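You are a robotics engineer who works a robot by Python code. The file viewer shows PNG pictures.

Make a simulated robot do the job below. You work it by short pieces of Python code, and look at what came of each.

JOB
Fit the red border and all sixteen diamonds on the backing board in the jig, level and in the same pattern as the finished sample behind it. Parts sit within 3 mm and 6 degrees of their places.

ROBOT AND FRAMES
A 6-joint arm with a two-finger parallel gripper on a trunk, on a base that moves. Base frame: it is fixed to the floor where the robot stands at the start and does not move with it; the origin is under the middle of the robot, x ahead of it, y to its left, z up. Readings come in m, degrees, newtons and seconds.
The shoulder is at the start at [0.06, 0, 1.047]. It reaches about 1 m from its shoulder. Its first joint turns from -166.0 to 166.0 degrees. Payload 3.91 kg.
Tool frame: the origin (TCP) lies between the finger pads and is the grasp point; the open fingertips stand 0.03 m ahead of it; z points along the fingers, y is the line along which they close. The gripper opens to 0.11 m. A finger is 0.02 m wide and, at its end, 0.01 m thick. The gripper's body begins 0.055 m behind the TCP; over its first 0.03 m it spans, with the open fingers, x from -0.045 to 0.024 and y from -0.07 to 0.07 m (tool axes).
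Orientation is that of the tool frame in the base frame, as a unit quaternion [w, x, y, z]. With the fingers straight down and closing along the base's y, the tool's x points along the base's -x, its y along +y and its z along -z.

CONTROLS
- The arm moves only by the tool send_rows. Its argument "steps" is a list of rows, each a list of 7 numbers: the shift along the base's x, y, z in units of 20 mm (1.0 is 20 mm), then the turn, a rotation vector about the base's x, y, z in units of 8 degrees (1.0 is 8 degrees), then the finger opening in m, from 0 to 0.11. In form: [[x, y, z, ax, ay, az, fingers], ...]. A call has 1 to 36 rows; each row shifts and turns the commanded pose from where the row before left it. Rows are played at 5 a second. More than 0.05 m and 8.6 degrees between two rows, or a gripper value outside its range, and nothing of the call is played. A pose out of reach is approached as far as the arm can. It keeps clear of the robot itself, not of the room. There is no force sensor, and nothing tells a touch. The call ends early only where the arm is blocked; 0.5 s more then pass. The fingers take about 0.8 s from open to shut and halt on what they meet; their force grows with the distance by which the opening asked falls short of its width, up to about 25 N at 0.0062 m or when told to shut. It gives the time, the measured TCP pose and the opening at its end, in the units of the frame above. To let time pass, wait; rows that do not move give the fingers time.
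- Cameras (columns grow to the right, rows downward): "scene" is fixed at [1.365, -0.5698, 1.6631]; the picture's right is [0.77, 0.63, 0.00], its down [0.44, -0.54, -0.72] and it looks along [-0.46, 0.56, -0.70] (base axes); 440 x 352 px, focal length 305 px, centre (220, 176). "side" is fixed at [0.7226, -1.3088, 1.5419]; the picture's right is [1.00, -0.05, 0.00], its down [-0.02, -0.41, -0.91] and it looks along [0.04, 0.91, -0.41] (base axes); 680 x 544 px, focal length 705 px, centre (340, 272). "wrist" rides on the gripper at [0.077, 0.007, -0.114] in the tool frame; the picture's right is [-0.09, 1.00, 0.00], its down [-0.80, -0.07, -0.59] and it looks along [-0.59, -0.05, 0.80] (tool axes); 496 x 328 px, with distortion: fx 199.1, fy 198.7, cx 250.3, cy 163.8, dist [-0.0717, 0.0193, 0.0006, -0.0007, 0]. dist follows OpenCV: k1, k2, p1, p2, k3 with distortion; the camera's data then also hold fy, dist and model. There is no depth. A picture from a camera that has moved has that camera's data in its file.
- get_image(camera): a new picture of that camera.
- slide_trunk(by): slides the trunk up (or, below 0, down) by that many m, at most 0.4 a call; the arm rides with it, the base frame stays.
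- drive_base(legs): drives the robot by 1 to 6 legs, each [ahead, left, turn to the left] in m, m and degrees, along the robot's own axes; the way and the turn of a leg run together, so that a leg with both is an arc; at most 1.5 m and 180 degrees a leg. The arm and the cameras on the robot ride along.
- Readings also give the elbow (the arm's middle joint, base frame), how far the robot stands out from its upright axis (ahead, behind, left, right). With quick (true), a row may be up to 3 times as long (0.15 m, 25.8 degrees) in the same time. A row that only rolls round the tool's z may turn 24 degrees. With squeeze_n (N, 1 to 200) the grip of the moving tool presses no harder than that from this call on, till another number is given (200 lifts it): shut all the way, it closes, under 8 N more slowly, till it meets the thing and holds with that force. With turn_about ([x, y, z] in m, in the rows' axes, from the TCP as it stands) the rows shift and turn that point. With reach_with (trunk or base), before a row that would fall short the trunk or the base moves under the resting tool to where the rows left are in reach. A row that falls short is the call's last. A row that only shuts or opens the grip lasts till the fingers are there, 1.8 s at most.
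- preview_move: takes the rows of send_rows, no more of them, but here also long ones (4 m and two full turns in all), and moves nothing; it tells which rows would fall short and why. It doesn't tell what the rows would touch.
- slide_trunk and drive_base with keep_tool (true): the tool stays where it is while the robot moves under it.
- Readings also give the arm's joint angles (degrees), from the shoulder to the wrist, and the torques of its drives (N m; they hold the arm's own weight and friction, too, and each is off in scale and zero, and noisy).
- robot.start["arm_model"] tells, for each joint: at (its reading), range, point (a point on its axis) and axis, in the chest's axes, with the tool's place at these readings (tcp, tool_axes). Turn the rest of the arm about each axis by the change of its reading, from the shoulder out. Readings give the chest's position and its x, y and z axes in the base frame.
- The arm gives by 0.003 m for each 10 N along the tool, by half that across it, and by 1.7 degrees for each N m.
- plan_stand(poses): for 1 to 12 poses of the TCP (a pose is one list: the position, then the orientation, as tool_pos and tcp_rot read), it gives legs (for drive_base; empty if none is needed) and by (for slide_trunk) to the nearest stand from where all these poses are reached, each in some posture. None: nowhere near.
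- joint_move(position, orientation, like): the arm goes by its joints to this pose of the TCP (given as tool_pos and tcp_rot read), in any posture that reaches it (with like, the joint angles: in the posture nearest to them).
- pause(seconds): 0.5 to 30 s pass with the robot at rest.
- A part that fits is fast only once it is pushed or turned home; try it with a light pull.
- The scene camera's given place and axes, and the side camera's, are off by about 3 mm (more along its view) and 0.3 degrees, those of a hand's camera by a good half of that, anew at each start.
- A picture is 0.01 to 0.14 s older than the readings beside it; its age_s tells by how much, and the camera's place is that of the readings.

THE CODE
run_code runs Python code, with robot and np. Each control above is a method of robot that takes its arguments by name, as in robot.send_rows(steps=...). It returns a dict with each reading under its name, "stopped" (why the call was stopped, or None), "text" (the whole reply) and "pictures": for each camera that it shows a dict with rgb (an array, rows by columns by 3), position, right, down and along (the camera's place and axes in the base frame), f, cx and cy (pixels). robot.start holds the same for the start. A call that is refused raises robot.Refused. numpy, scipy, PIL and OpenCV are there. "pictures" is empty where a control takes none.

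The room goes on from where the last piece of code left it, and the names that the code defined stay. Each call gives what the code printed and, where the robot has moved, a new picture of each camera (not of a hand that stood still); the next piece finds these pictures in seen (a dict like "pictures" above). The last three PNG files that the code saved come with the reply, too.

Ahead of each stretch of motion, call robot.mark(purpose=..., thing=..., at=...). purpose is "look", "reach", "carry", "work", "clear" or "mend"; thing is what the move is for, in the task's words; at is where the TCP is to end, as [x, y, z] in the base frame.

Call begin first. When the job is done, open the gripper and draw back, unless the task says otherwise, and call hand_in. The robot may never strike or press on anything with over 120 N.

Request:
begin()

```text
The code runs in /workdir/runs/start0.
time_s: 0.0
tool_pos: [0.1783, 0.4335, 1.1298]
tcp_rot: [0.0, 0.0, 1.0, 0.0]
grip_width: 0.11
joint angles: [-82.9, 20.6, 0.0, 82.8, 0.0, 76.5, 82.9]
joint torques: [-0.55, -16.2, 1.52, -7.75, -0.86, 0.01, -0.1]
elbow: [0.0713, 0.1032, 1.4676]
trunk travel left (down, up): [-0.462, 0.078]
robot x, y, heading: [0.0017, 0.0037, -0.1]
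stands out: [0.28, 0.28, 0.503, 0.28]
chest position: [-0.0016, 0.0017, 1.0466]
chest axes: [[1.0, 0.0, 0.0003], [0.0, 1.0, -0.0013], [-0.0003, 0.0013, 1.0]]
at 0 s; pictures: scene, wrist, side
```

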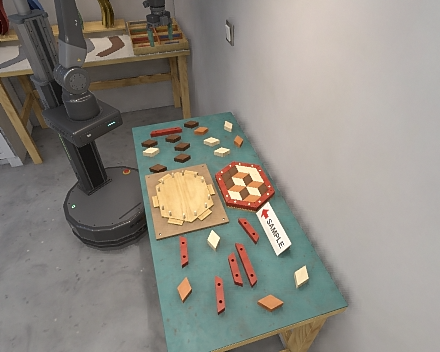

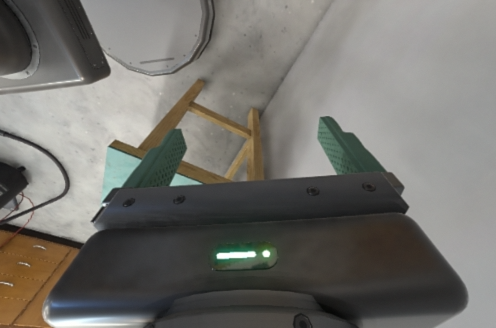

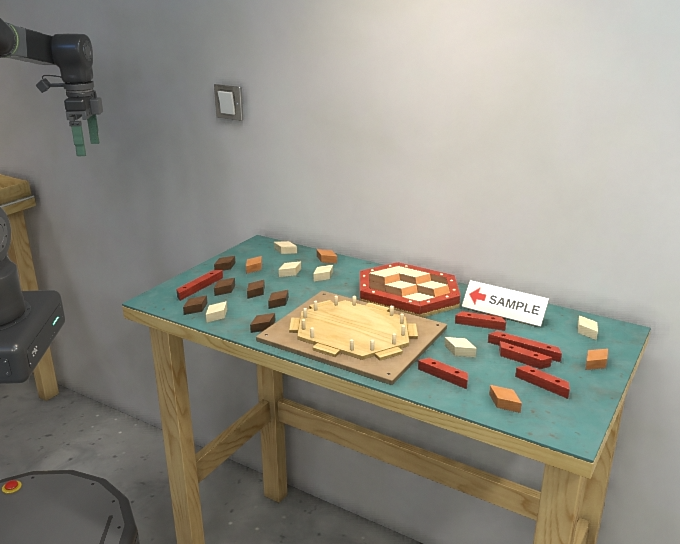

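```python
import cv2, json
from PIL import Image
S=robot.start
print(S.keys())
for k,v in S.items():
    if k!='pictures': print(k,v)
for c,p in S['pictures'].items():
    print(c,{k:(v if k!='rgb' else v.shape) for k,v in p.items()})
def crop(p,box,s,name):
    im=Image.fromarray(p['rgb']).crop(box)
    im=im.resize((im.width*s,im.height*s),Image.BICUBIC); im.save(name)
crop(S['pictures']['scene'],(120,100,360,352),5,'a.png')
crop(S['pictures']['side'],(160,220,480,400),5,'b.png')
crop(S['pictures']['side'],(380,240,660,440),5,'c.png')
```

```text
dict_keys(['stopped', 'text', 'time_s', 'tool_pos', 'tcp_rot', 'grip_width', 'joint angles', 'joint torques', 'elbow', 'trunk travel left (down, up)', 'robot x, y, heading', 'stands out', 'chest position', 'chest axes', 'pictures', 'arm_model'])
stopped None
text time_s: 0.0
tool_pos: [0.1783, 0.4335, 1.1298]
tcp_rot: [0.0, 0.0, 1.0, 0.0]
grip_width: 0.11
joint angles: [-82.9, 20.6, 0.0, 82.8, 0.0, 76.5, 82.9]
joint torques: [-0.55, -16.2, 1.52, -7.75, -0.86, 0.01, -0.1]
elbow: [0.0713, 0.1032, 1.4676]
trunk travel left (down, up): [-0.462, 0.078]
robot x, y, heading: [0.0017, 0.0037, -0.1]
stands out: [0.28, 0.28, 0.503, 0.28]
chest position: [-0.0016, 0.0017, 1.0466]
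chest axes: [[1.0, 0.0, 0.0003], [0.0, 1.0, -0.0013], [-0.0003, 0.0013, 1.0]]
time_s 0.0
tool_pos [0.1783, 0.4335, 1.1298]
tcp_rot [0.0, 0.0, 1.0, 0.0]
grip_width 0.11
joint angles [-82.9, 20.6, 0.0, 82.8, 0.0, 76.5, 82.9]
joint torques [-0.55, -16.2, 1.52, -7.75, -0.86, 0.01, -0.1]
elbow [0.0713, 0.1032, 1.4676]
trunk travel left (down, up) [-0.462, 0.078]
robot x, y, heading [0.0017, 0.0037, -0.1]
stands out [0.28, 0.28, 0.503, 0.28]
chest position [-0.0016, 0.0017, 1.0466]
chest axes [[1.0, 0.0, 0.0003], [0.0, 1.0, -0.0013], [-0.0003, 0.0013, 1.0]]
arm_model {'at': [-82.92, 20.6, 0.0, 82.84, 0.05, 76.54, 82.9], 'range': [[-164.0, 164.0], [-84.0, 118.0], [0.0, 0.0], [2.0, 152.0], [-164.0, 164.0], [-115.0, 115.0], [-172.0, 172.0]], 'point': [[0.0602, -0.0011, -0.1799], [0.0603, -0.0013, 0.0001], [0.0659, 0.0435, 0.1209], [0.0733, 0.1018, 0.4203], [0.0856, 0.2016, 0.345], [0.1795, 0.4299, 0.2884], [0.1795, 0.43, 0.2184]], 'axis': [[-0.0003, 0.0013, -1.0], [-0.9924, 0.1232, 0.0004], [0.0, 0.0, 0.0], [-0.9924, 0.1232, 0.0004], [0.1198, 0.9655, -0.2312], [-0.9924, 0.1234, 0.0012], [-0.001, 0.0018, -1.0]], 'slides': [False, False, False, False, False, False, False], 'tcp': [0.1793, 0.4302, 0.0834], 'tool_axes': [[-1.0, -0.0001, 0.001], [-0.0001, 1.0, 0.0018], [-0.001, 0.0018, -1.0]]}
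scene {'position': array([ 1.365 , -0.5698,  1.6631]), 'right': array([0.7729, 0.6345, 0.    ]), 'down': array([ 0.4411, -0.5374, -0.7188]), 'along': array([-0.4561,  0.5555, -0.6953]), 'f': 304.8, 'cx': 220.0, 'cy': 176.0, 'age_s': 0.037, 'rgb': (352, 440, 3)}
wrist {'position': array([0.0997, 0.4397, 1.2437]), 'right': array([ 8.730e-02,  9.961e-01, -7.000e-04]), 'down': array([ 0.8023, -0.07  ,  0.5929]), 'along': array([ 0.5905, -0.0524, -0.8053]), 'f': 199.1, 'cx': 250.3, 'cy': 163.8, 'fy': 198.7, 'dist': array([-0.0717,  0.0193,  0.0006, -0.0007,  0.    ]), 'model': 'radial', 'age_s': 0.035, 'rgb': (328, 496, 3)}
side {'position': array([ 0.7226, -1.3088,  1.5419]), 'right': array([ 0.999 , -0.0457,  0.    ]), 'down': array([-0.0189, -0.4139, -0.9101]), 'along': array([ 0.0416,  0.9092, -0.4143]), 'f': 704.8, 'cx': 340.0, 'cy': 272.0, 'age_s': 0.035, 'rgb': (544, 680, 3)}
at 0 s; pictures: a.png, b.png, c.png
```

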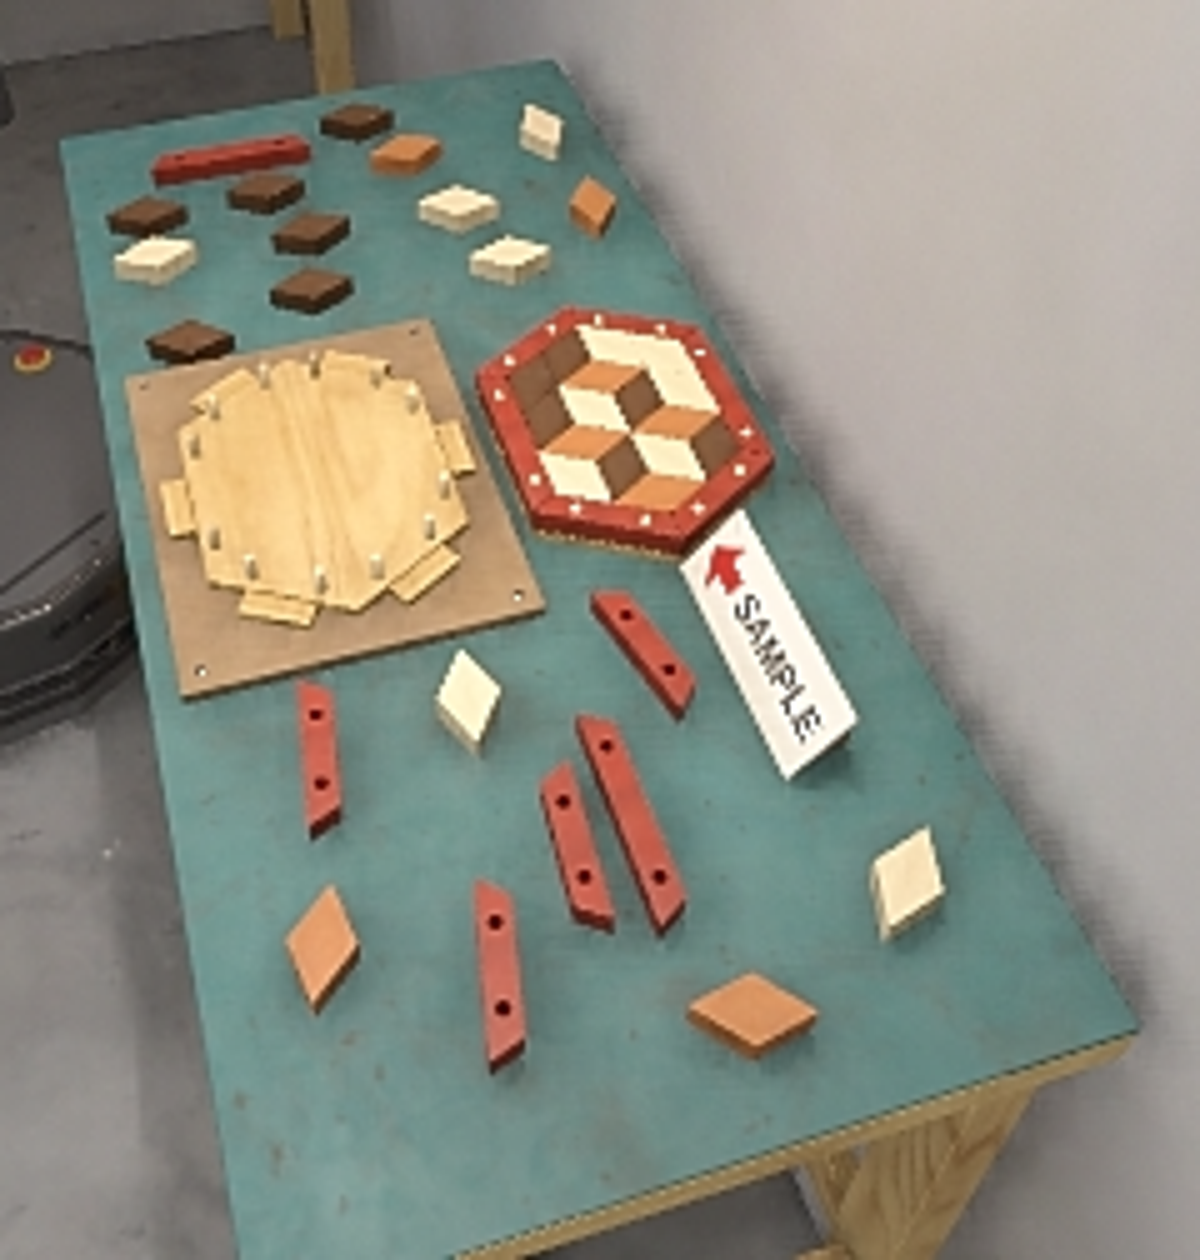

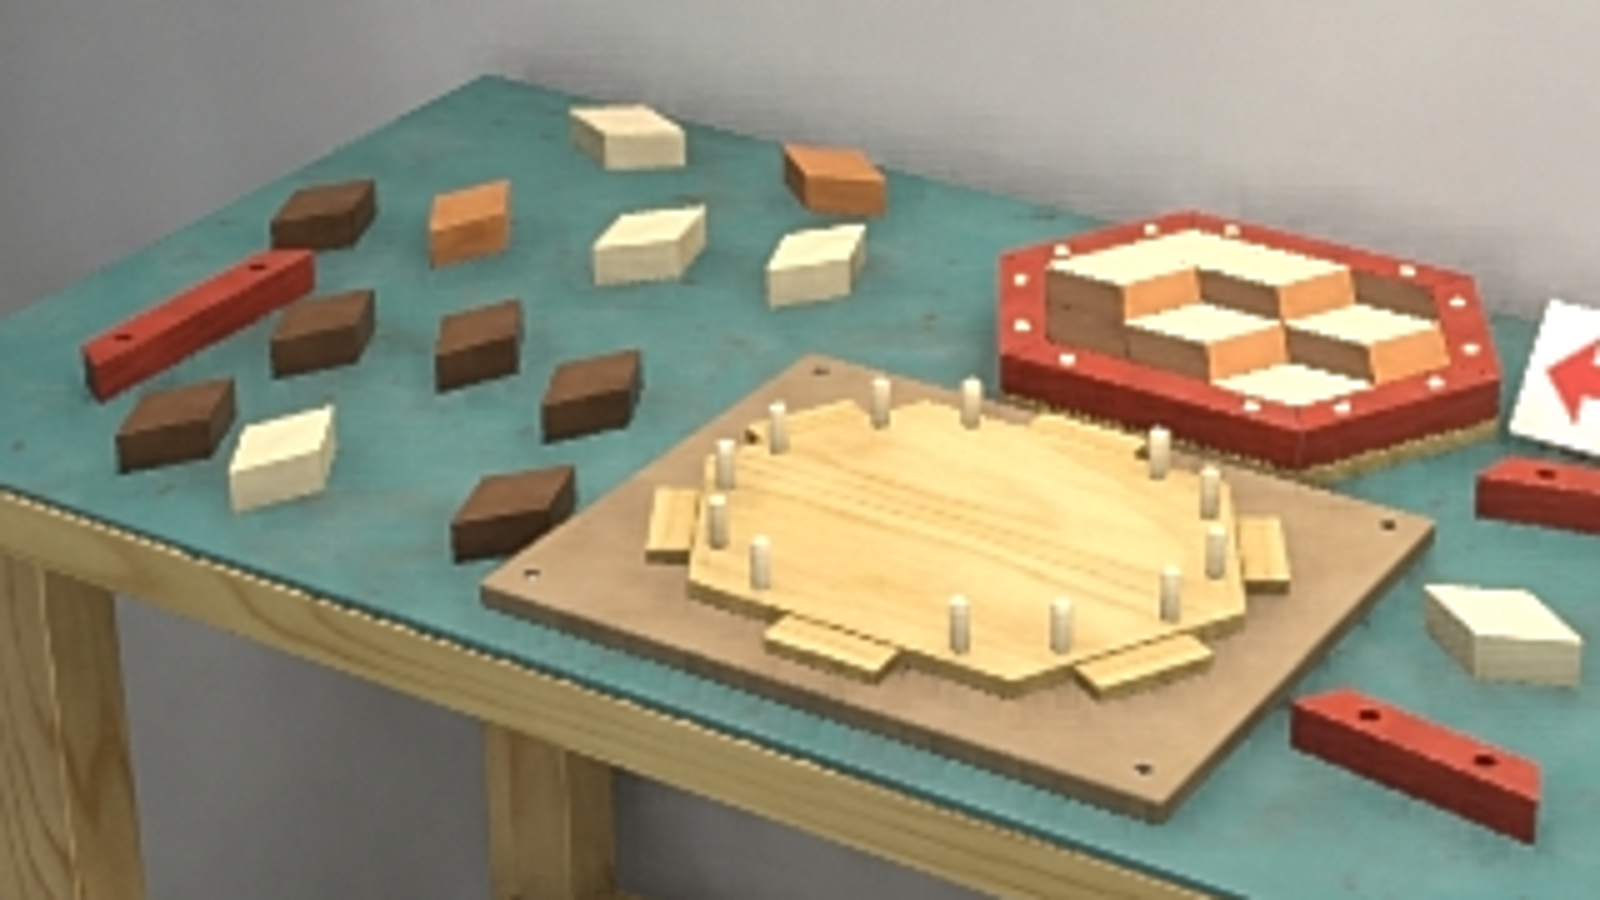

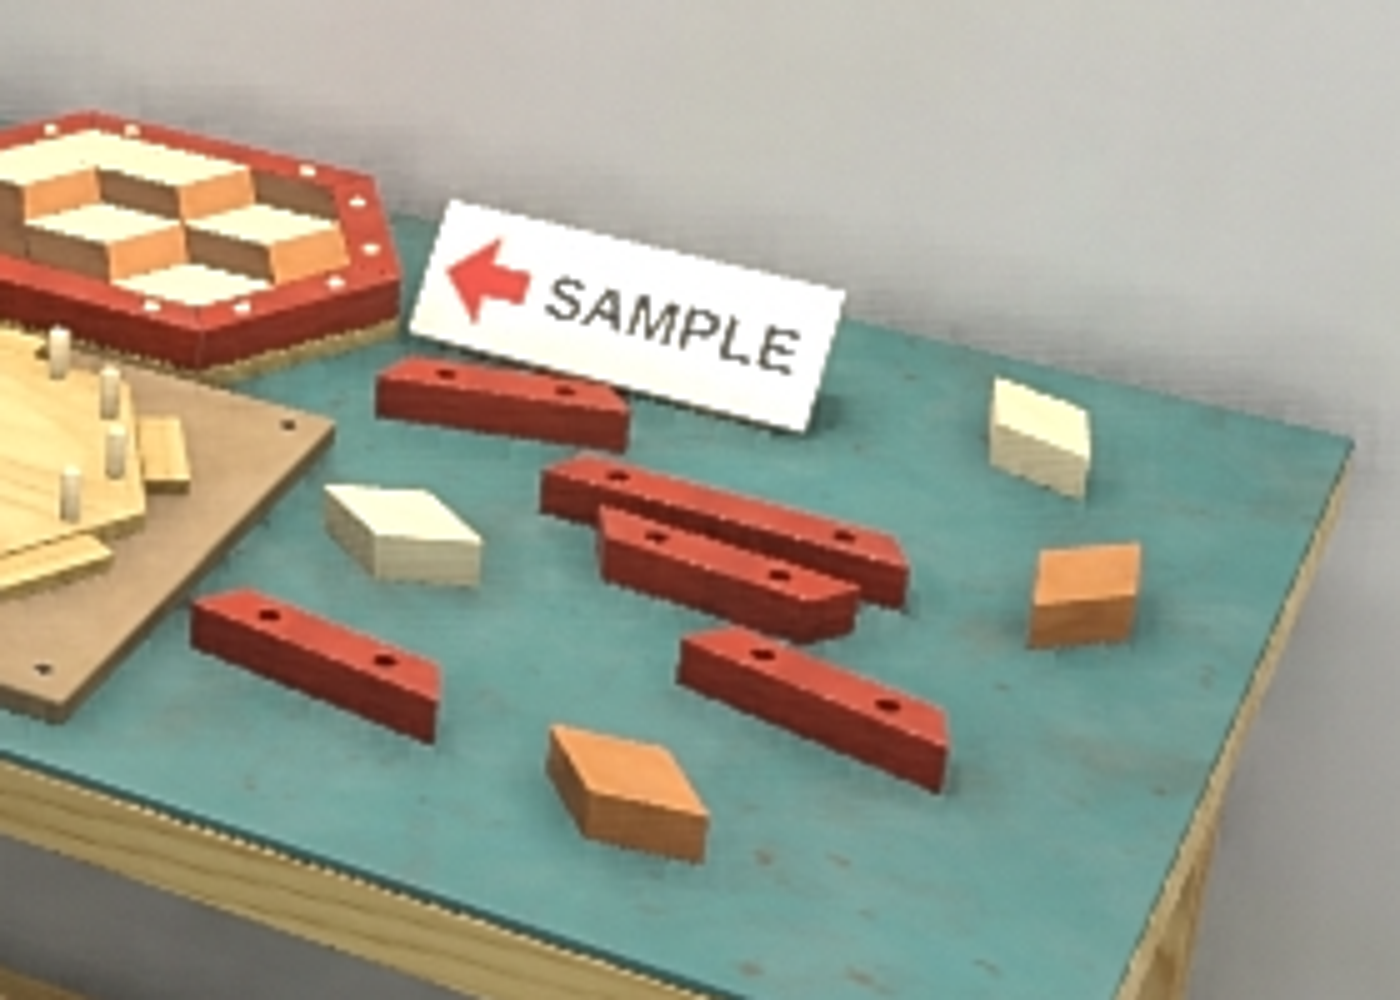

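```python
def avg(cam,n=8):
    ims=[];p=None
    for i in range(n):
        r=robot.get_image(camera=cam); p=r['pictures'][cam]; ims.append(p['rgb'].astype(np.float32))
    p=dict(p); p['f32']=np.mean(ims,0); p['rgb']=np.clip(p['f32']+.5,0,255).astype(np.uint8); p['std']=np.std(ims,0).mean()
    return p
SC0=avg('scene',10); SD0=avg('side',10)
print(SC0['std'],SD0['std'])
def camR(p):
    R=np.array([p['right'],p['down'],p['along']],float)
    U,_,Vt=np.linalg.svd(R); return U@Vt
def proj(p,X):
    X=np.asarray(X,float); sh=X.shape[:-1]
    c=(X.reshape(-1,3)-p['position'])@camR(p).T
    x=c[:,0]/c[:,2];y=c[:,1]/c[:,2]
    if 'dist' in p:
        k1,k2,p1,p2,k3=p['dist']; r2=x*x+y*y; g=1+k1*r2+k2*r2*r2+k3*r2**3
        x,y=x*g+2*p1*x*y+p2*(r2+2*x*x), y*g+p1*(r2+2*y*y)+2*p2*x*y
    return np.stack([p['cx']+p['f']*x,p['cy']+p.get('fy',p['f'])*y],-1).reshape(sh+(2,))
def ray(p,uv):
    uv=np.asarray(uv,float).reshape(-1,2)
    K=np.array([[p['f'],0,p['cx']],[0,p.get('fy',p['f']),p['cy']],[0,0,1]])
    if 'dist' in p:
        n=cv2.undistortPointsIter(uv.reshape(-1,1,2),K,np.array(p['dist']),None,None,(3,50,1e-9)).reshape(-1,2)
    else: n=(uv-[p['cx'],p['cy']])/p['f']
    d=np.c_[n,np.ones(len(n))]@camR(p); return d/np.linalg.norm(d,axis=1)[:,None]
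def onz(p,uv,z):
    d=ray(p,uv); t=(z-p['position'][2])/d[:,2]; return p['position']+d*t[:,None]
def tri(obs):
    A=np.zeros((3,3));b=np.zeros(3)
    for p,uv in obs:
        d=ray(p,uv)[0];M=np.eye(3)-np.outer(d,d);A+=M;b+=M@p['position']
    X=np.linalg.solve(A,b); return X,[np.round(proj(p,X)-uv,2) for p,uv in obs]
a=lambda u,v:np.array([120+u/5,100+v/5]); b=lambda u,v:np.array([160+u/5,220+v/5]); c=lambda u,v:np.array([380+u/5,240+v/5])
for n,u1,u2 in [('table FL',a(62,141),np.array([122,305])),('table BL',a(553,60),b(487,74)),('table BR',a(1138,1025),c(1352,438)),
  ('screw',a(144,385),b(532,572)),('screw',a(414,331),b(821,371)),('screw',a(518,596),b(1388,524)),('screw',a(201,671),b(1143,768)),
  ('hole',a(316,714),c(269,614)),('hole',a(322,783),c(386,660)),('hole',a(495,921),c(763,654)),('hole',a(503,1007),c(888,705)),('hole',a(626,614),c(446,373)),('hole',a(669,669),c(565,390)),
  ('speg',a(535,481),b(1252,406)),('speg',a(499,396),b(1067,358)),('speg',a(745,432),b(1457,301)),('speg',a(661,329),b(1232,231))]:
    X,e=tri([(SC0,u1),(SD0,u2)]); print(n,X.round(4),e)
```

```text
0.7046705 0.7371724
table FL [0.312  0.0747 0.8425] [array([-0.  , -0.01]), array([0.02, 0.03])]
table BL [0.5817 0.4663 0.8469] [array([-0.03, -0.13]), array([0.13, 0.21])]
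table BR [ 1.409  -0.0847  0.8469] [array([-0.04, -0.11]), array([0.13, 0.08])]
screw [ 0.6344 -0.1033  0.8614] [array([-0.03, -0.13]), array([0.15, 0.21])]
screw [0.7512 0.0716 0.8603] [array([-0., -0.]), array([0., 0.])]
screw [ 0.9759 -0.0775  0.8592] [array([-0.1 , -0.46]), array([0.53, 0.56])]
screw [ 0.8582 -0.2517  0.8593] [array([-0.08, -0.43]), array([0.53, 0.58])]
hole [ 0.9415 -0.232   0.8674] [array([-0.07, -0.36]), array([0.43, 0.44])]
hole [ 0.9777 -0.264   0.8673] [array([-0.07, -0.39]), array([0.48, 0.45])]
hole [ 1.1114 -0.2655  0.8671] [array([-0.06, -0.3 ]), array([0.37, 0.3 ])]
hole [ 1.1449 -0.2996  0.8672] [array([-0.07, -0.35]), array([0.43, 0.32])]
hole [ 1.0441 -0.0504  0.8672] [array([-0.02, -0.11]), array([0.13, 0.13])]
hole [ 1.0896 -0.0672  0.8668] [array([-0.07, -0.32]), array([0.37, 0.35])]
speg [ 0.9303 -0.0023  0.8755] [array([-0.06, -0.29]), array([0.32, 0.38])]
speg [0.8572 0.0472 0.8752] [array([-0.06, -0.29]), array([0.32, 0.4 ])]
speg [1.0303 0.1147 0.8782] [array([0.65, 3.35]), array([-3.43, -4.17])]
speg [0.9334 0.1464 0.9   ] [array([0.54, 2.94]), array([-2.87, -3.93])]
at 0 s; pictures: none, as the robot has not moved
```

```python
TH=np.radians(-33.65); U=np.array([np.cos(TH),np.sin(TH),0]); V=np.array([-np.sin(TH),np.cos(TH),0]); Z=np.array([0,0,1.])
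O=np.array([0.805,-0.0902,0])
def W(u,v,z): return O+u*U+v*V+z*Z
def T(X): X=np.asarray(X,float); d=X-O; return np.stack([d@U,d@V,X[...,2]],-1)
def rect(p,z,u0,u1,v0,v1,res,grid=0.05):
    us=np.arange(u0,u1,res)+res/2; vs=np.arange(v1,v0,-res)-res/2
    uu,vv=np.meshgrid(us,vs); X=O+uu[...,None]*U+vv[...,None]*V+z*Z
    q=(proj(p,X)-0.5).astype(np.float32)
    im=cv2.remap(p['rgb'],q[...,0],q[...,1],cv2.INTER_CUBIC)
    if grid:
        im=im.copy()
        for g in np.arange(np.ceil(u0/grid)*grid,u1,grid):
            x=int((g-u0)/res); cv2.line(im,(x,0),(x,10),(0,0,255),1); cv2.putText(im,'%.2f'%g,(x+2,22),0,0.4,(0,0,255),1)
        for g in np.arange(np.ceil(v0/grid)*grid,v1,grid):
            y=int((v1-g)/res); cv2.line(im,(0,y),(10,y),(0,0,255),1); cv2.putText(im,'%.2f'%g,(12,y+4),0,0.4,(0,0,255),1)
    return im
def save(im,n): Image.fromarray(im).save(n)
save(rect(SC0,0.867,-0.55,0.55,-0.17,0.37,0.0007),'a.png')
save(rect(SD0,0.867,-0.55,0.55,-0.17,0.37,0.0007),'b.png')
save(np.hstack([rect(SC0,0.875,-0.16,0.16,-0.14,0.36,0.0005),rect(SD0,0.875,-0.16,0.16,-0.14,0.36,0.0005)]),'c.png')
print(T([0,0,0]))
```

```text
[-0.72009405 -0.37097924  0.        ]
at 0 s; pictures: a.png, b.png, c.png
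```

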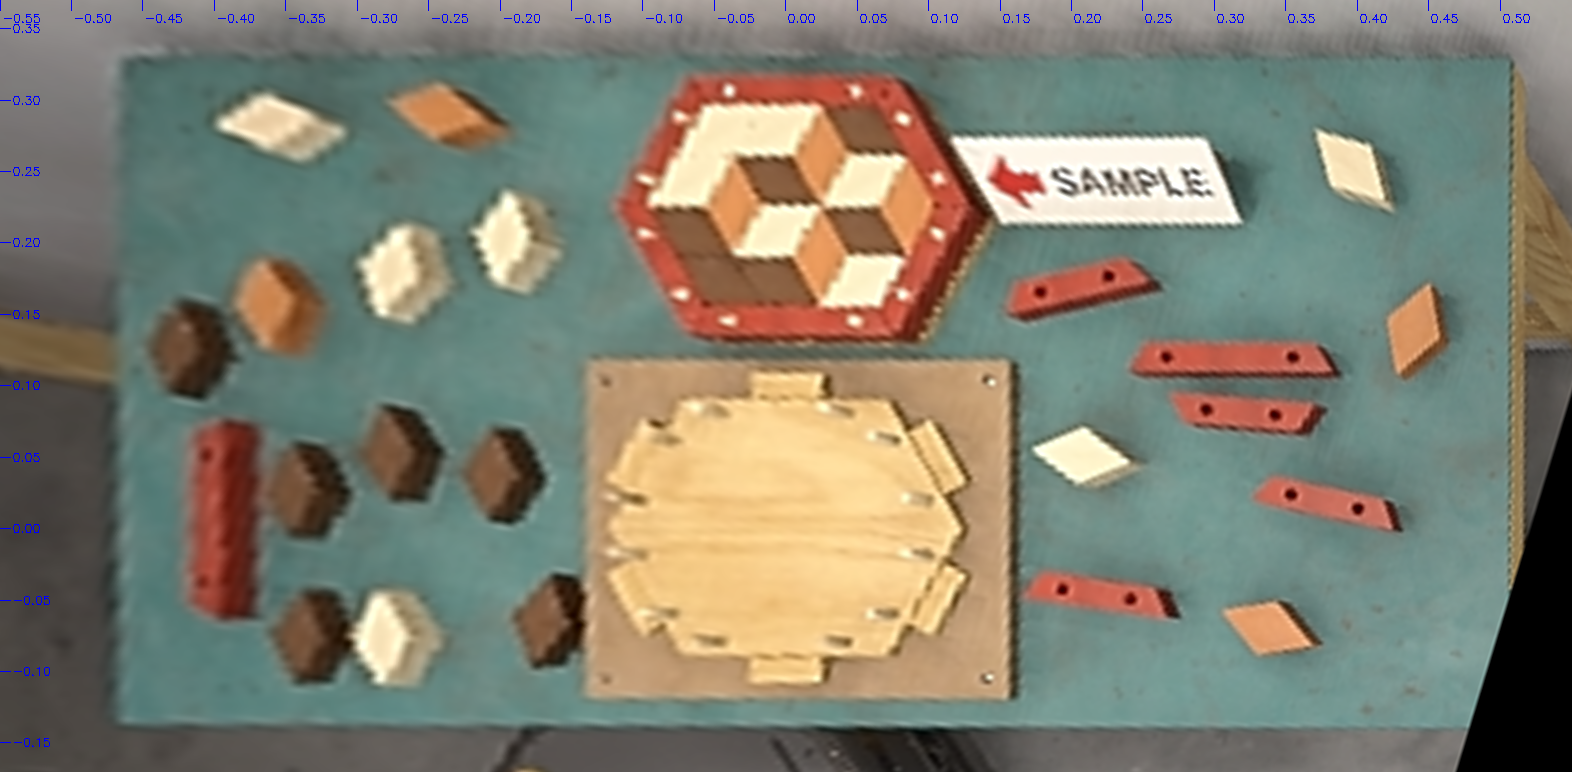

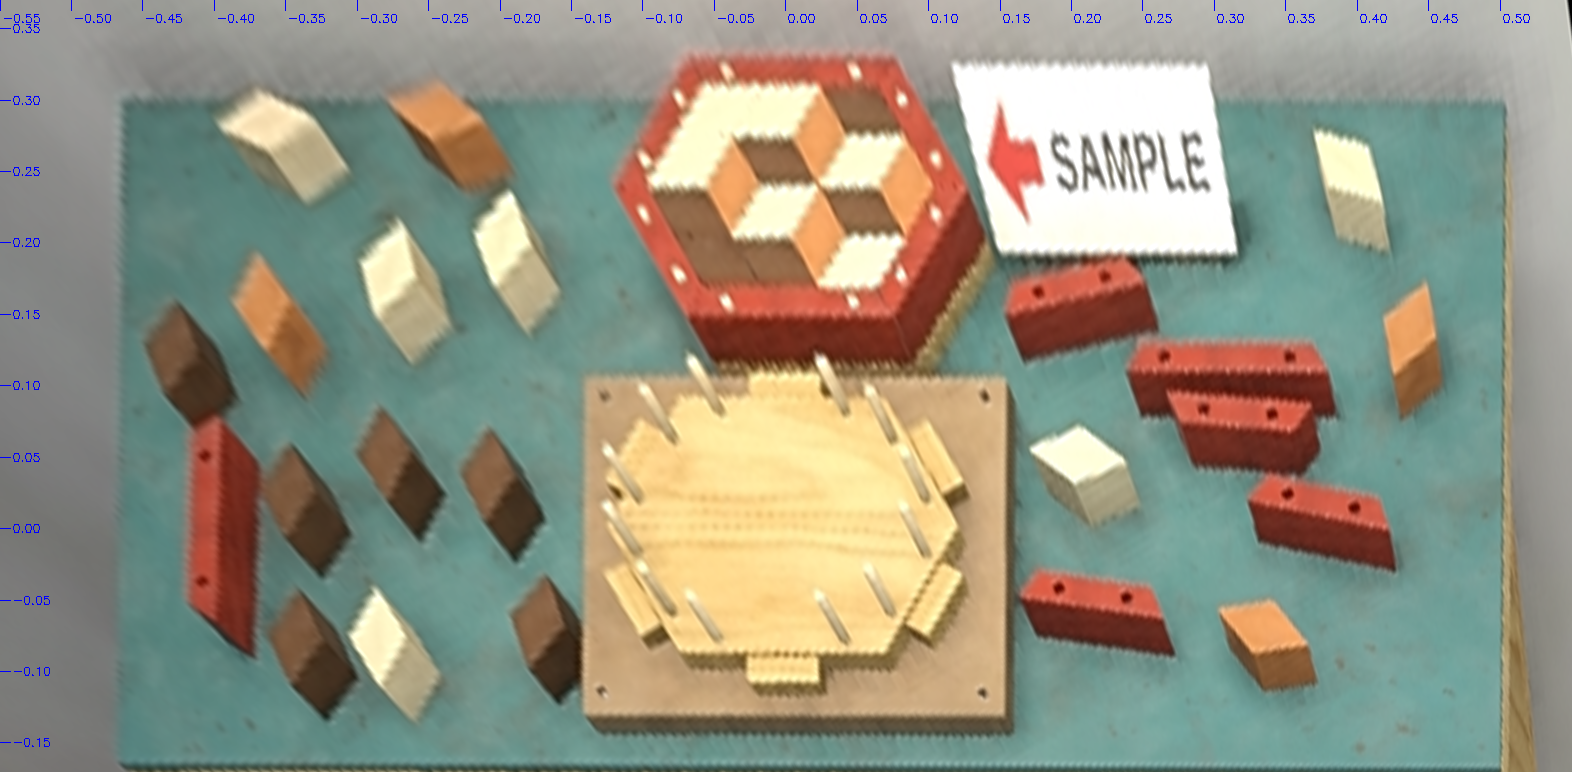

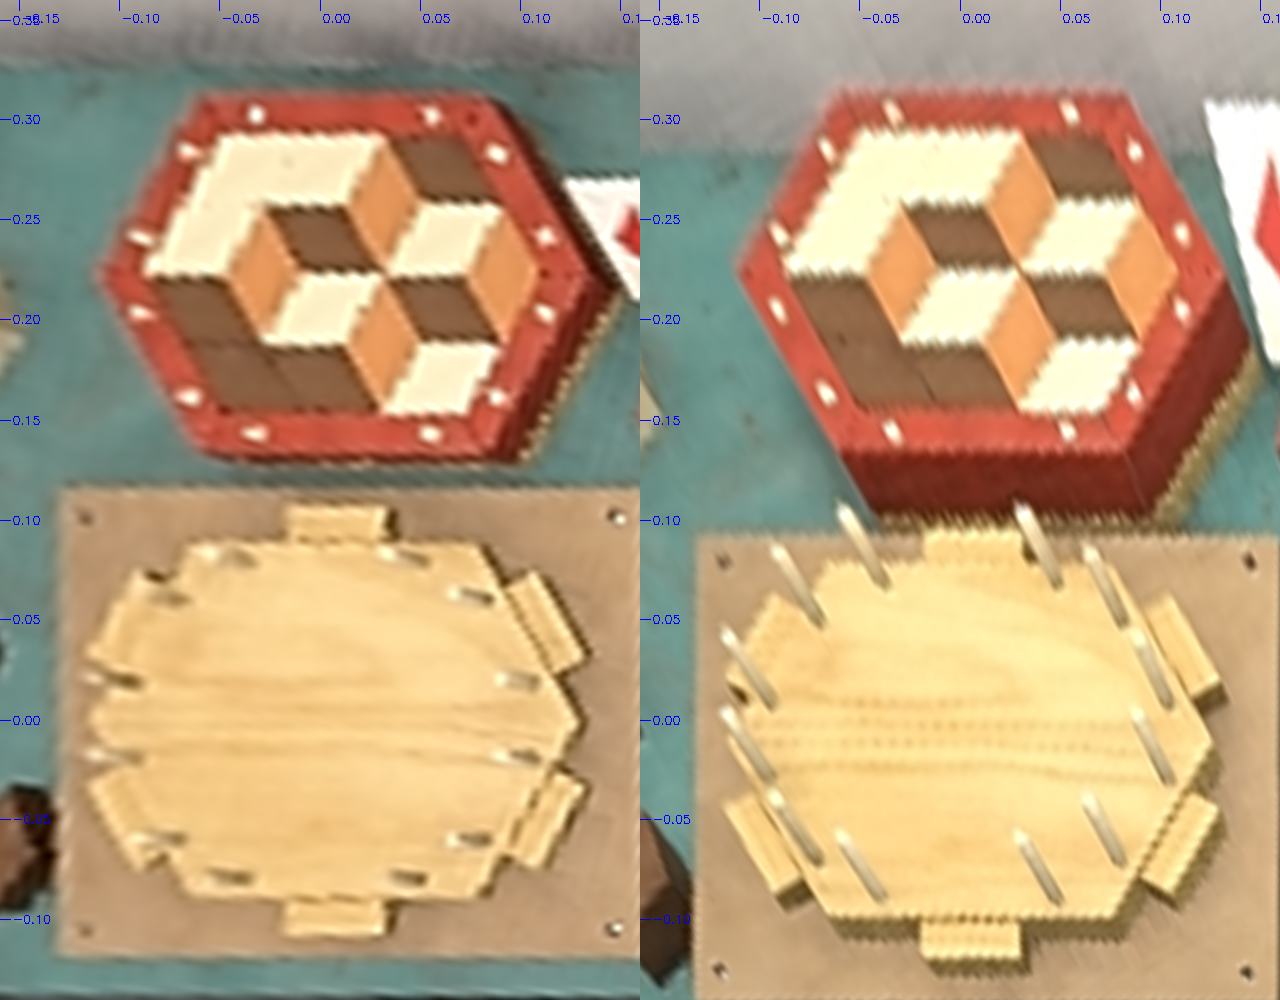

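```python
from scipy.optimize import least_squares
from scipy.ndimage import map_coordinates, gaussian_filter
from scipy.spatial.transform import Rotation as Rot
S3=np.sqrt(3)
def dia_poly(s): return np.array([[s*S3/2,0],[0,s/2],[-s*S3/2,0],[0,-s/2]])
def bar_poly(Lm,w): # Lm mid length; long side at -y
    e=w/2/S3
    return np.array([[-Lm/2-e,-w/2],[Lm/2+e,-w/2],[Lm/2-e,w/2],[-Lm/2+e,w/2]])
def place(poly,u,v,a):
    c_,s_=np.cos(a),np.sin(a); q=poly@np.array([[c_,s_],[-s_,c_]])+[u,v]; return q
def uvW(q,z): q=np.atleast_2d(q); return O+q[:,:1]*U+q[:,1:2]*V+np.array([0,0,1.])*z
def prism_edges(top,bot,campos,which='all'):
    n=len(top); E=[]; vis=[]
    for i in range(n):
        j=(i+1)%n; nr=np.cross(top[j]-top[i],top[i]-bot[i]); vis.append(nr@(campos-top[i])/np.linalg.norm(nr)/np.linalg.norm(campos-top[i]))
    for i in range(n):
        j=(i+1)%n
        E.append(('t',i,j,vis[i]))
        if vis[i]>0.08: E.append(('b',i,j,vis[i]))
        if vis[i]*vis[i-1]<0: E.append(('v',i,i,0))
    return E
def edge_pt(top,bot,e,t):
    k,i,j=e[:3]; t=np.asarray(t)[:,None]
    if k=='t': return top[i]*(1-t)+top[j]*t
    if k=='b': return bot[i]*(1-t)+bot[j]*t
    return top[i]*(1-t)+bot[i]*t
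def samp(img,q):
    return np.stack([map_coordinates(img[...,k],[q[...,1]-.5,q[...,0]-.5],order=1,mode='nearest') for k in range(3)],-1)
def imf(p):
    if 'sm' not in p: p['sm']=gaussian_filter(p.get('f32',p['rgb']).astype(np.float32),(0.6,0.6,0))
    return p['sm']
def find_edge(p,q,nrm,rng,minG=6):
    s=np.arange(-rng-0.5,rng+0.51,0.125)
    P=q[:,None,:]+nrm[:,None,:]*s[None,:,None]
    I=samp(imf(p),P); G=np.linalg.norm(I[:,8:]-I[:,:-8],axis=-1); sc=s[4:-4]
    Gw=G*np.exp(-0.5*(sc/(rng*1.0))**2)
    ismax=np.zeros_like(G,bool); ismax[:,1:-1]=(G[:,1:-1]>=G[:,2:])&(G[:,1:-1]>=G[:,:-2])
    k=np.argmax(Gw*ismax,1); off=np.zeros(len(q)); g=G[np.arange(len(q)),k]
    ok=ismax[np.arange(len(q)),k]&(g>minG)
    for m in range(len(q)):
        lo=k[m];hi=k[m];th=0.7*g[m]
        while lo>0 and th<G[m,lo-1]<=g[m]: lo-=1
        while hi<G.shape[1]-1 and th<G[m,hi+1]<=g[m]: hi+=1
        w=G[m,lo:hi+1]-th+1e-6; off[m]=(w*sc[lo:hi+1]).sum()/w.sum()
    H,Wd=p['rgb'].shape[:2]
    ok&=(q[:,0]>3)&(q[:,0]<Wd-3)&(q[:,1]>3)&(q[:,1]<H-3)
    return off,g,ok
def collect(p,top,bot,rng,maskf=None,kinds='tbv',minG=8,step=1.0):
    out=[]
    for e in prism_edges(top,bot,p['position']):
        if e[0] not in kinds: continue
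        ends=proj(p,edge_pt(top,bot,e,[0,1])); L=np.linalg.norm(ends[1]-ends[0])
        if L<4: continue
        m=min(0.3,1.8/L); t=np.linspace(m,1-m,max(2,int(L/step)))
        X=edge_pt(top,bot,e,t); q=proj(p,X); d=proj(p,edge_pt(top,bot,e,t+0.01))-q; d/=np.linalg.norm(d,axis=1)[:,None]; nrm=np.c_[d[:,1],-d[:,0]]
        off,g,ok=find_edge(p,q,nrm,rng,minG)
        if maskf is not None: ok&=maskf(p,X,q,e)
        if ok.sum()>0: out.append((e,t[ok],(q+nrm*off[:,None])[ok],nrm[ok],np.minimum(g[ok]/30,1)))
    return out
def fit(model,x0,cams,rngs=(3,2,1.5),maskf=None,kinds='tbv',prior=None,minG=8):
    x=np.array(x0,float)
    for rng in rngs:
        top,bot=model(x); obs=[(p,collect(p,top,bot,rng,maskf,kinds,minG)) for p in cams]
        def res(x):
            top,bot=model(x); r=[]
            for p,ob in obs:
                for e,t,q,nrm,w in ob: r.append(((proj(p,edge_pt(top,bot,e,t))-q)*nrm).sum(1)*w)
            if prior is not None: r.append(prior(x))
            return np.concatenate(r)
        s=least_squares(res,x,loss='cauchy',f_scale=0.4,x_scale='jac'); x=s.x
    return x,np.sqrt(np.median(s.fun**2)),obs
def draw(p,prisms,box,sc,name=None,pts=None):
    im=np.array(Image.fromarray(p['rgb']).crop(box).resize(((box[2]-box[0])*sc,(box[3]-box[1])*sc),Image.BICUBIC))
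    for top,bot in prisms:
        for e in prism_edges(top,bot,p['position']):
            q=(proj(p,edge_pt(top,bot,e,np.linspace(0,1,8)))-box[:2])*sc-0.5
            cv2.polylines(im,[np.round(q*16).astype(np.int32)],False,(0,60,255) if e[0]=='t' else (255,0,255),1,cv2.LINE_AA,4)
    if pts is not None:
        for q in (proj(p,np.array(pts))-box[:2])*sc-0.5: cv2.circle(im,(int(round(q[0])),int(round(q[1]))),2,(0,255,0),-1)
    if name: save(im,name)
    return im
px=lambda x,y:(-0.55+x*0.0007,0.37-y*0.0007)
D0={'c1':(265,122,-3),'o1':(435,110,-12),'c2':(392,268,82),'c3':(505,238,84),'o2':(262,303,95),'d1':(175,348,87),'d2':(295,492,92),'d3':(385,453,94),'d4':(490,477,90),'d5':(300,637,90),'c4':(378,637,93),'d6':(540,622,84),'c5':(1080,454,-5),'o3':(1268,626,-20),'o4':(1413,330,76),'c6':(1349,165,-46)}
PARTS={}
for n,(x,y,ang) in D0.items():
    def m(x): q=place(dia_poly(x[3]),*x[:3]); return uvW(q,x[4]),uvW(q,x[4]-x[5])
    x,r,_=fit(m,[*px(x,y),np.radians(ang),0.04,0.867,0.019],[SC0,SD0])
    PARTS[n]=x; print(n,(x[:2]*1000).round(1),np.degrees(x[2]).round(1),(x[3:]*1000).round(1),round(r,2))
B0={'L1':((205,454),(202,581)),'S1':((1040,291),(1108,276)),'L2':((1166,356),(1292,356)),'S2':((1275,414),(1206,409)),'S3':((1290,494),(1357,508)),'S4':((1062,589),(1130,598))}
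B0['L1']=B0['L1'][::-1]
for n,(h1,h2) in B0.items():
    h1=np.array(px(*h1));h2=np.array(px(*h2)); d=h2-h1
    def m(x): q=place(bar_poly(x[3],x[6]),*x[:3]); return uvW(q,x[4]),uvW(q,x[4]-x[5])
    x,r,_=fit(m,[*(h1+h2)/2,np.arctan2(d[1],d[0]),np.linalg.norm(d)+0.044,0.867,0.02,0.02],[SC0,SD0])
    PARTS[n]=x; print(n,(x[:2]*1000).round(1),np.degrees(x[2]).round(1),(x[3:]*1000).round(1),round(r,2),np.linalg.norm(d))
def pr(n):
    x=PARTS[n]; q=place(dia_poly(x[3]) if len(x)==6 else bar_poly(x[3],x[6]),*x[:3]); return uvW(q,x[4]),uvW(q,x[4]-x[5])
draw(SD0,[pr(n) for n in PARTS],(165,230,345,340),8,'a.png');draw(SD0,[pr(n) for n in PARTS],(410,300,620,420),7,'b.png');draw(SC0,[pr(n) for n in PARTS],(130,110,320,325),6,'c.png');
```

```text
c1 [-364.6  285.2] 3.2 [ 40.4 866.6  18.7] 0.13
o1 [-245.1  292.5] -11.1 [ 40.  866.4  18.4] 0.09
c2 [-277.5  181.1] 75.6 [ 40.2 867.2  18.9] 0.14
c3 [-198.4  203.4] 82.7 [ 40.7 867.   18.5] 0.14
o2 [-367.6  159.4] 95.9 [ 41.2 866.4  18.9] 0.08
d1 [-431.5  127.8] 81.8 [ 39.  866.2  18.9] 0.12
d2 [-348.7   27.2] 86.8 [ 39.5 866.9  19.1] 0.14
d3 [-281.    53.2] 92.7 [ 39.5 866.8  18.6] 0.13
d4 [-208.8   38.3] 86.1 [ 39.3 866.9  18.9] 0.14
d5 [-343.6  -76. ] 84.4 [ 38.9 866.9  18.7] 0.12
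c4 [-285.   -76.1] 92.1 [ 40.4 867.1  18.6] 0.14
d6 [-173.   -65.9] 79.0 [ 38.9 867.6  18.8] 0.16
c5 [204.6  50.6] -8.5 [ 40.1 867.4  18.8] 0.2
o3 [334.6 -69.3] -22.0 [ 39.8 867.2  19.2] 0.2
o4 [437.7 138.6] 70.0 [ 39.8 868.   19.6] 0.16
c6 [394.  254.7] -46.6 [ 40.5 866.3  18.3] 0.19
L1 [-381.3  -20.6] 88.8 [127.5 884.1  17.9  19.6] 0.12 0.08892479969052507
S1 [200.6 171.2] 13.1 [ 90.  867.   18.8  21.2] 0.15 0.04874433300395029
L2 [309.3 120.2] -0.1 [130.2 866.7  18.9  20.3] 0.11 0.08819999999999995
S2 [317.2  81.6] 175.2 [ 90.7 867.   19.1  20.7] 0.13 0.048426645557998346
S3 [375.3  19.3] -11.9 [ 89.8 866.9  18.7  20.7] 0.12 0.047912941884213224
S4 [215.5 -45.4] -8.5 [ 90.6 866.9  18.6  20.5] 0.09 0.04801510179099913
at 0 s; pictures: a.png, b.png, c.png
```

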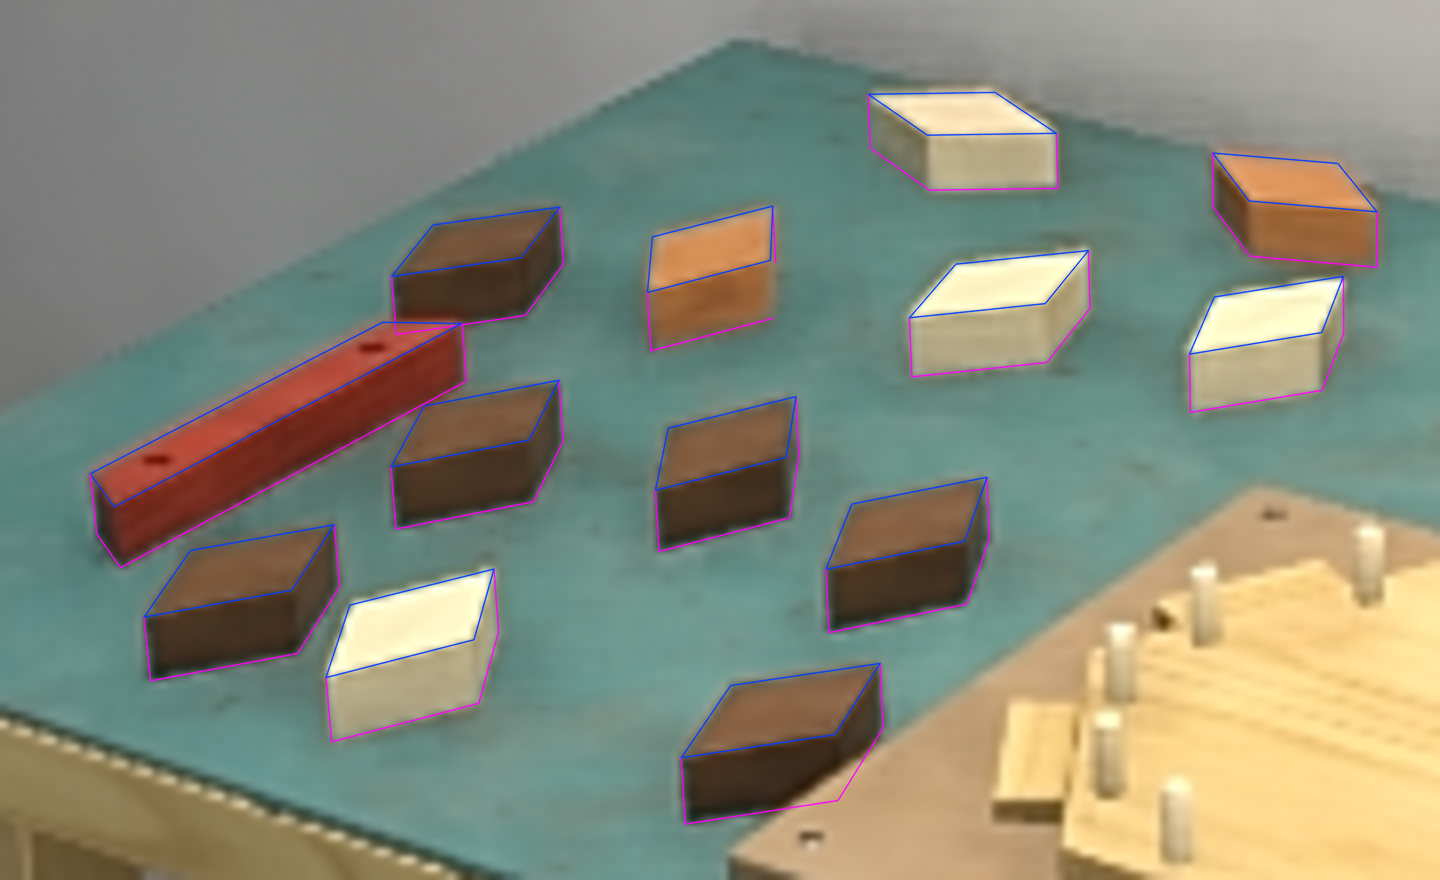

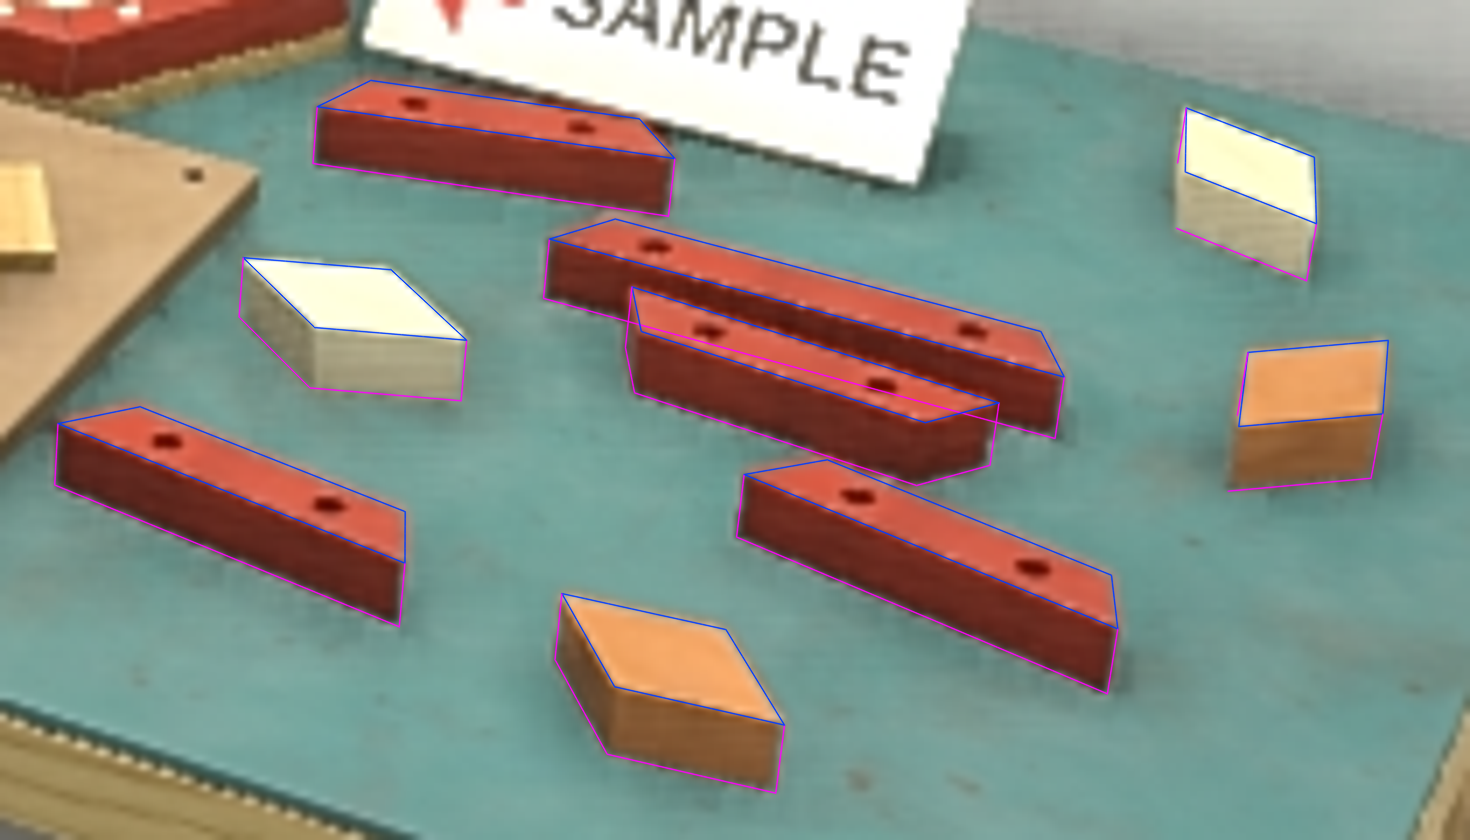

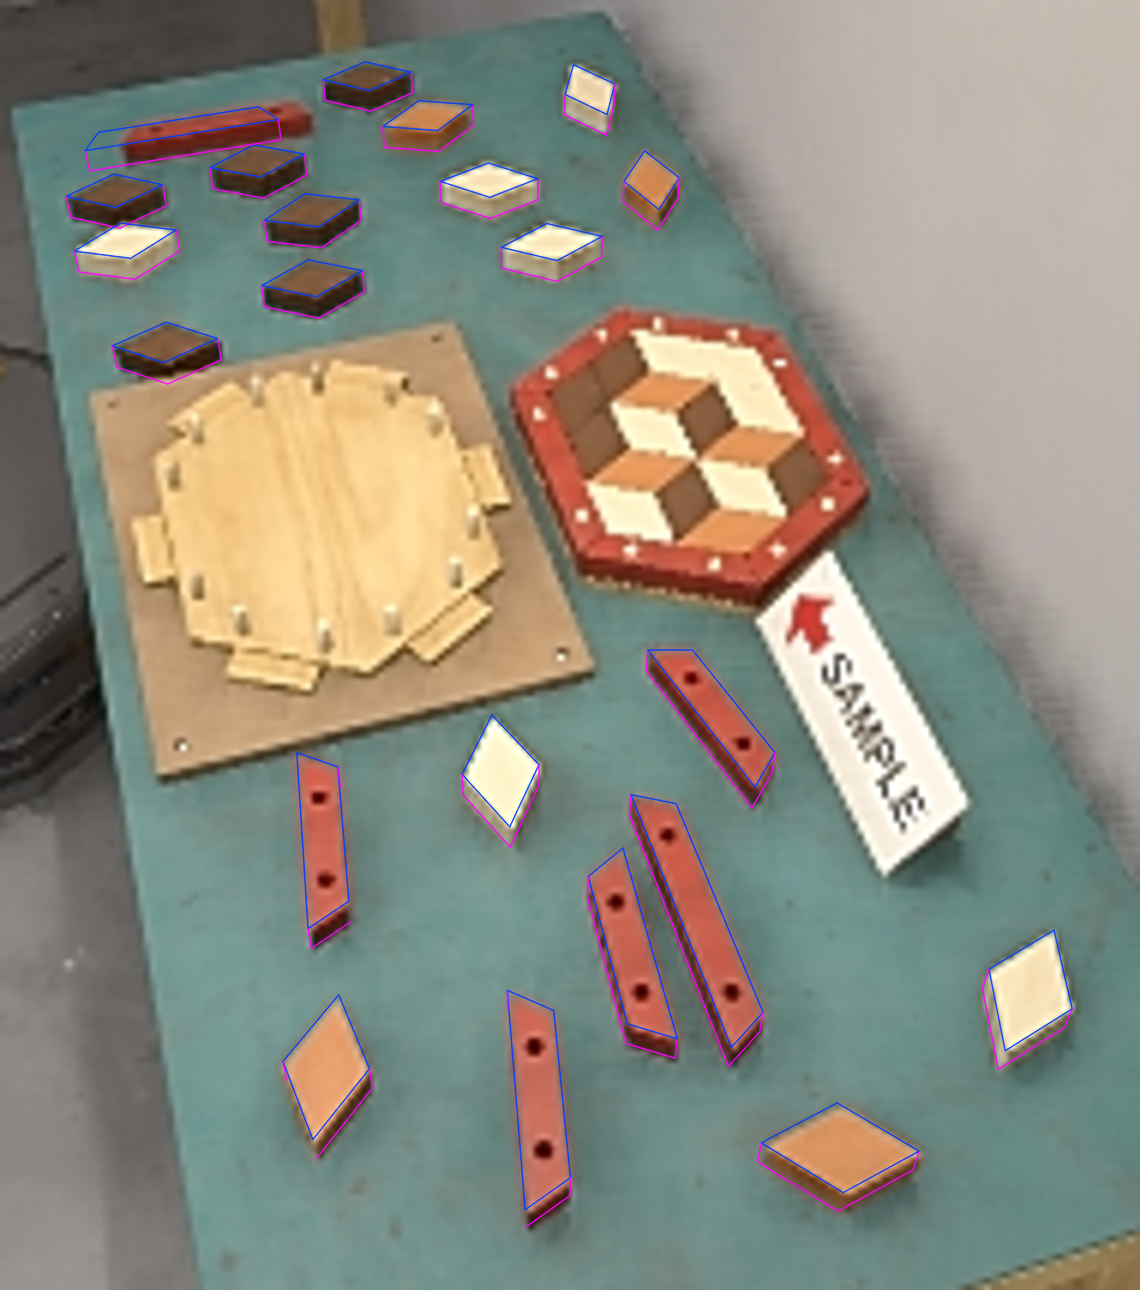

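```python
h1,h2=[np.array(px(*h)) for h in B0['L1']]; d=h2-h1
def m(x): q=place(bar_poly(0.130,0.02),*x[:3]); return uvW(q,0.8668),uvW(q,0.848)
x,r,_=fit(m,[*(h1+h2)/2,np.arctan2(d[1],d[0])],[SC0,SD0],rngs=(2,1.5,1.5)); print(x,np.degrees(x[2]),r)
PARTS['L1']=np.array([*x,0.13,0.8668,0.0188,0.02])
def hexp(ap,el=0.02):
    R=ap*2/S3
    return np.array([[R+el,0],[R/2+el,ap],[-R/2-el,ap],[-R-el,0],[-R/2-el,-ap],[R/2+el,-ap]])
def m(x): q=place(hexp(x[3],x[6]),*x[:3]); return uvW(q,x[4]),uvW(q,x[4]-x[5])
xb,r,_=fit(m,[0.001,0,0,0.089,0.867,0.008,0.02],[SC0,SD0],rngs=(1.5,1.5,1)); print('board',xb*1000,np.degrees(xb[2]),r); PB=m(xb)
xs,r,_=fit(m,[0.0105,0.223,0,0.089,0.875,0.018,0.02],[SC0,SD0],rngs=(1.5,1.5,1)); print('sample',xs*1000,np.degrees(xs[2]),r); PS=m(xs)
def m(x): q=place(np.array([[1,1],[-1,1],[-1,-1],[1,-1]])*[x[3],x[6]],*x[:3]); return uvW(q,x[4]),uvW(q,x[4]-x[5])
xj,r,_=fit(m,[0.0,0.0,0,0.147,0.859,0.011,0.118],[SC0,SD0],rngs=(2,1.5,1)); print('jig',xj*1000,np.degrees(xj[2]),r); PJ=m(xj)
draw(SD0,[PB,PS,PJ],(250,255,470,390),7,'a.png')
for nm,uv in [('legFL',(190,560)),('legBL',(277,501)),('wall',(200,479)),('wall2',(300,500)),('wall3',(450,535))]:
    print(nm,T(onz(SD0,uv,0)).round(3))
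print('switch',T(tri([(SC0,(229,33)),(SD0,(228,102))])[0]))
print('sign',T(tri([(SC0,a(857,717)),(SD0,c(845,293))])[0]),T(tri([(SC0,a(788,778)),(SD0,c(805,432))])[0]))
print('leg top',T(onz(SD0,(172,336),0.80)))
def quat(yaw): # yaw: direction (table frame) in which the hand looks (= -tool x)
    R=Rot.from_euler('z',yaw+TH)*Rot.from_quat([0,1,0,0]); q=R.as_quat(); return [q[3],q[0],q[1],q[2]]
poses=[[*W(PARTS[n][0],PARTS[n][1],0.885),*quat(np.pi/2)] for n in ['c1','c6','o4','d1','d5','o3','d6']]+[[*W(0,-0.08,0.9),*quat(np.pi/2)]]
r=robot.plan_stand(poses=[[float(v) for v in p] for p in poses]); print(r['text'])
```

```text
[-0.40719008  0.00661421  1.54597884] 88.57806298972484 0.1332131261562374
board [-1.02186939e+00  6.91932202e-01 -3.03752749e+00  8.90694775e+01
  8.68087095e+02  8.84352179e+00  1.97823716e+01] -0.17403750537160634 0.17658449402265414
sample [ 10.84930288 223.32168588  -6.37734905  89.69894263 875.22096508
  18.41270299  19.86371176] -0.36539518521186015 0.12802840639064722
jig [-9.20163946e-01  4.93682409e-01 -3.21294641e+00  1.49550670e+02
  8.58640677e+02  1.02738431e+01  1.19962795e+02] -0.18408826893394242 0.14130887986381335
legFL [[-0.5  -0.03  0.  ]]
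legBL [[-0.428  0.283  0.   ]]
wall [[-0.698  0.237  0.   ]]
wall2 [[-0.37   0.323  0.   ]]
wall3 [[0.084 0.429 0.   ]]
switch [-0.57579166  0.3506955   1.19090291]
sign [0.30940285 0.25928027 0.89814153] [0.31009134 0.22130999 0.85151213]
leg top [[-0.36970791 -0.1273787   0.8       ]]
legs: [[0.6, -0.225, 0.0]]
by: -0.2
at 0 s; pictures: scene, wrist, side, a.png
```

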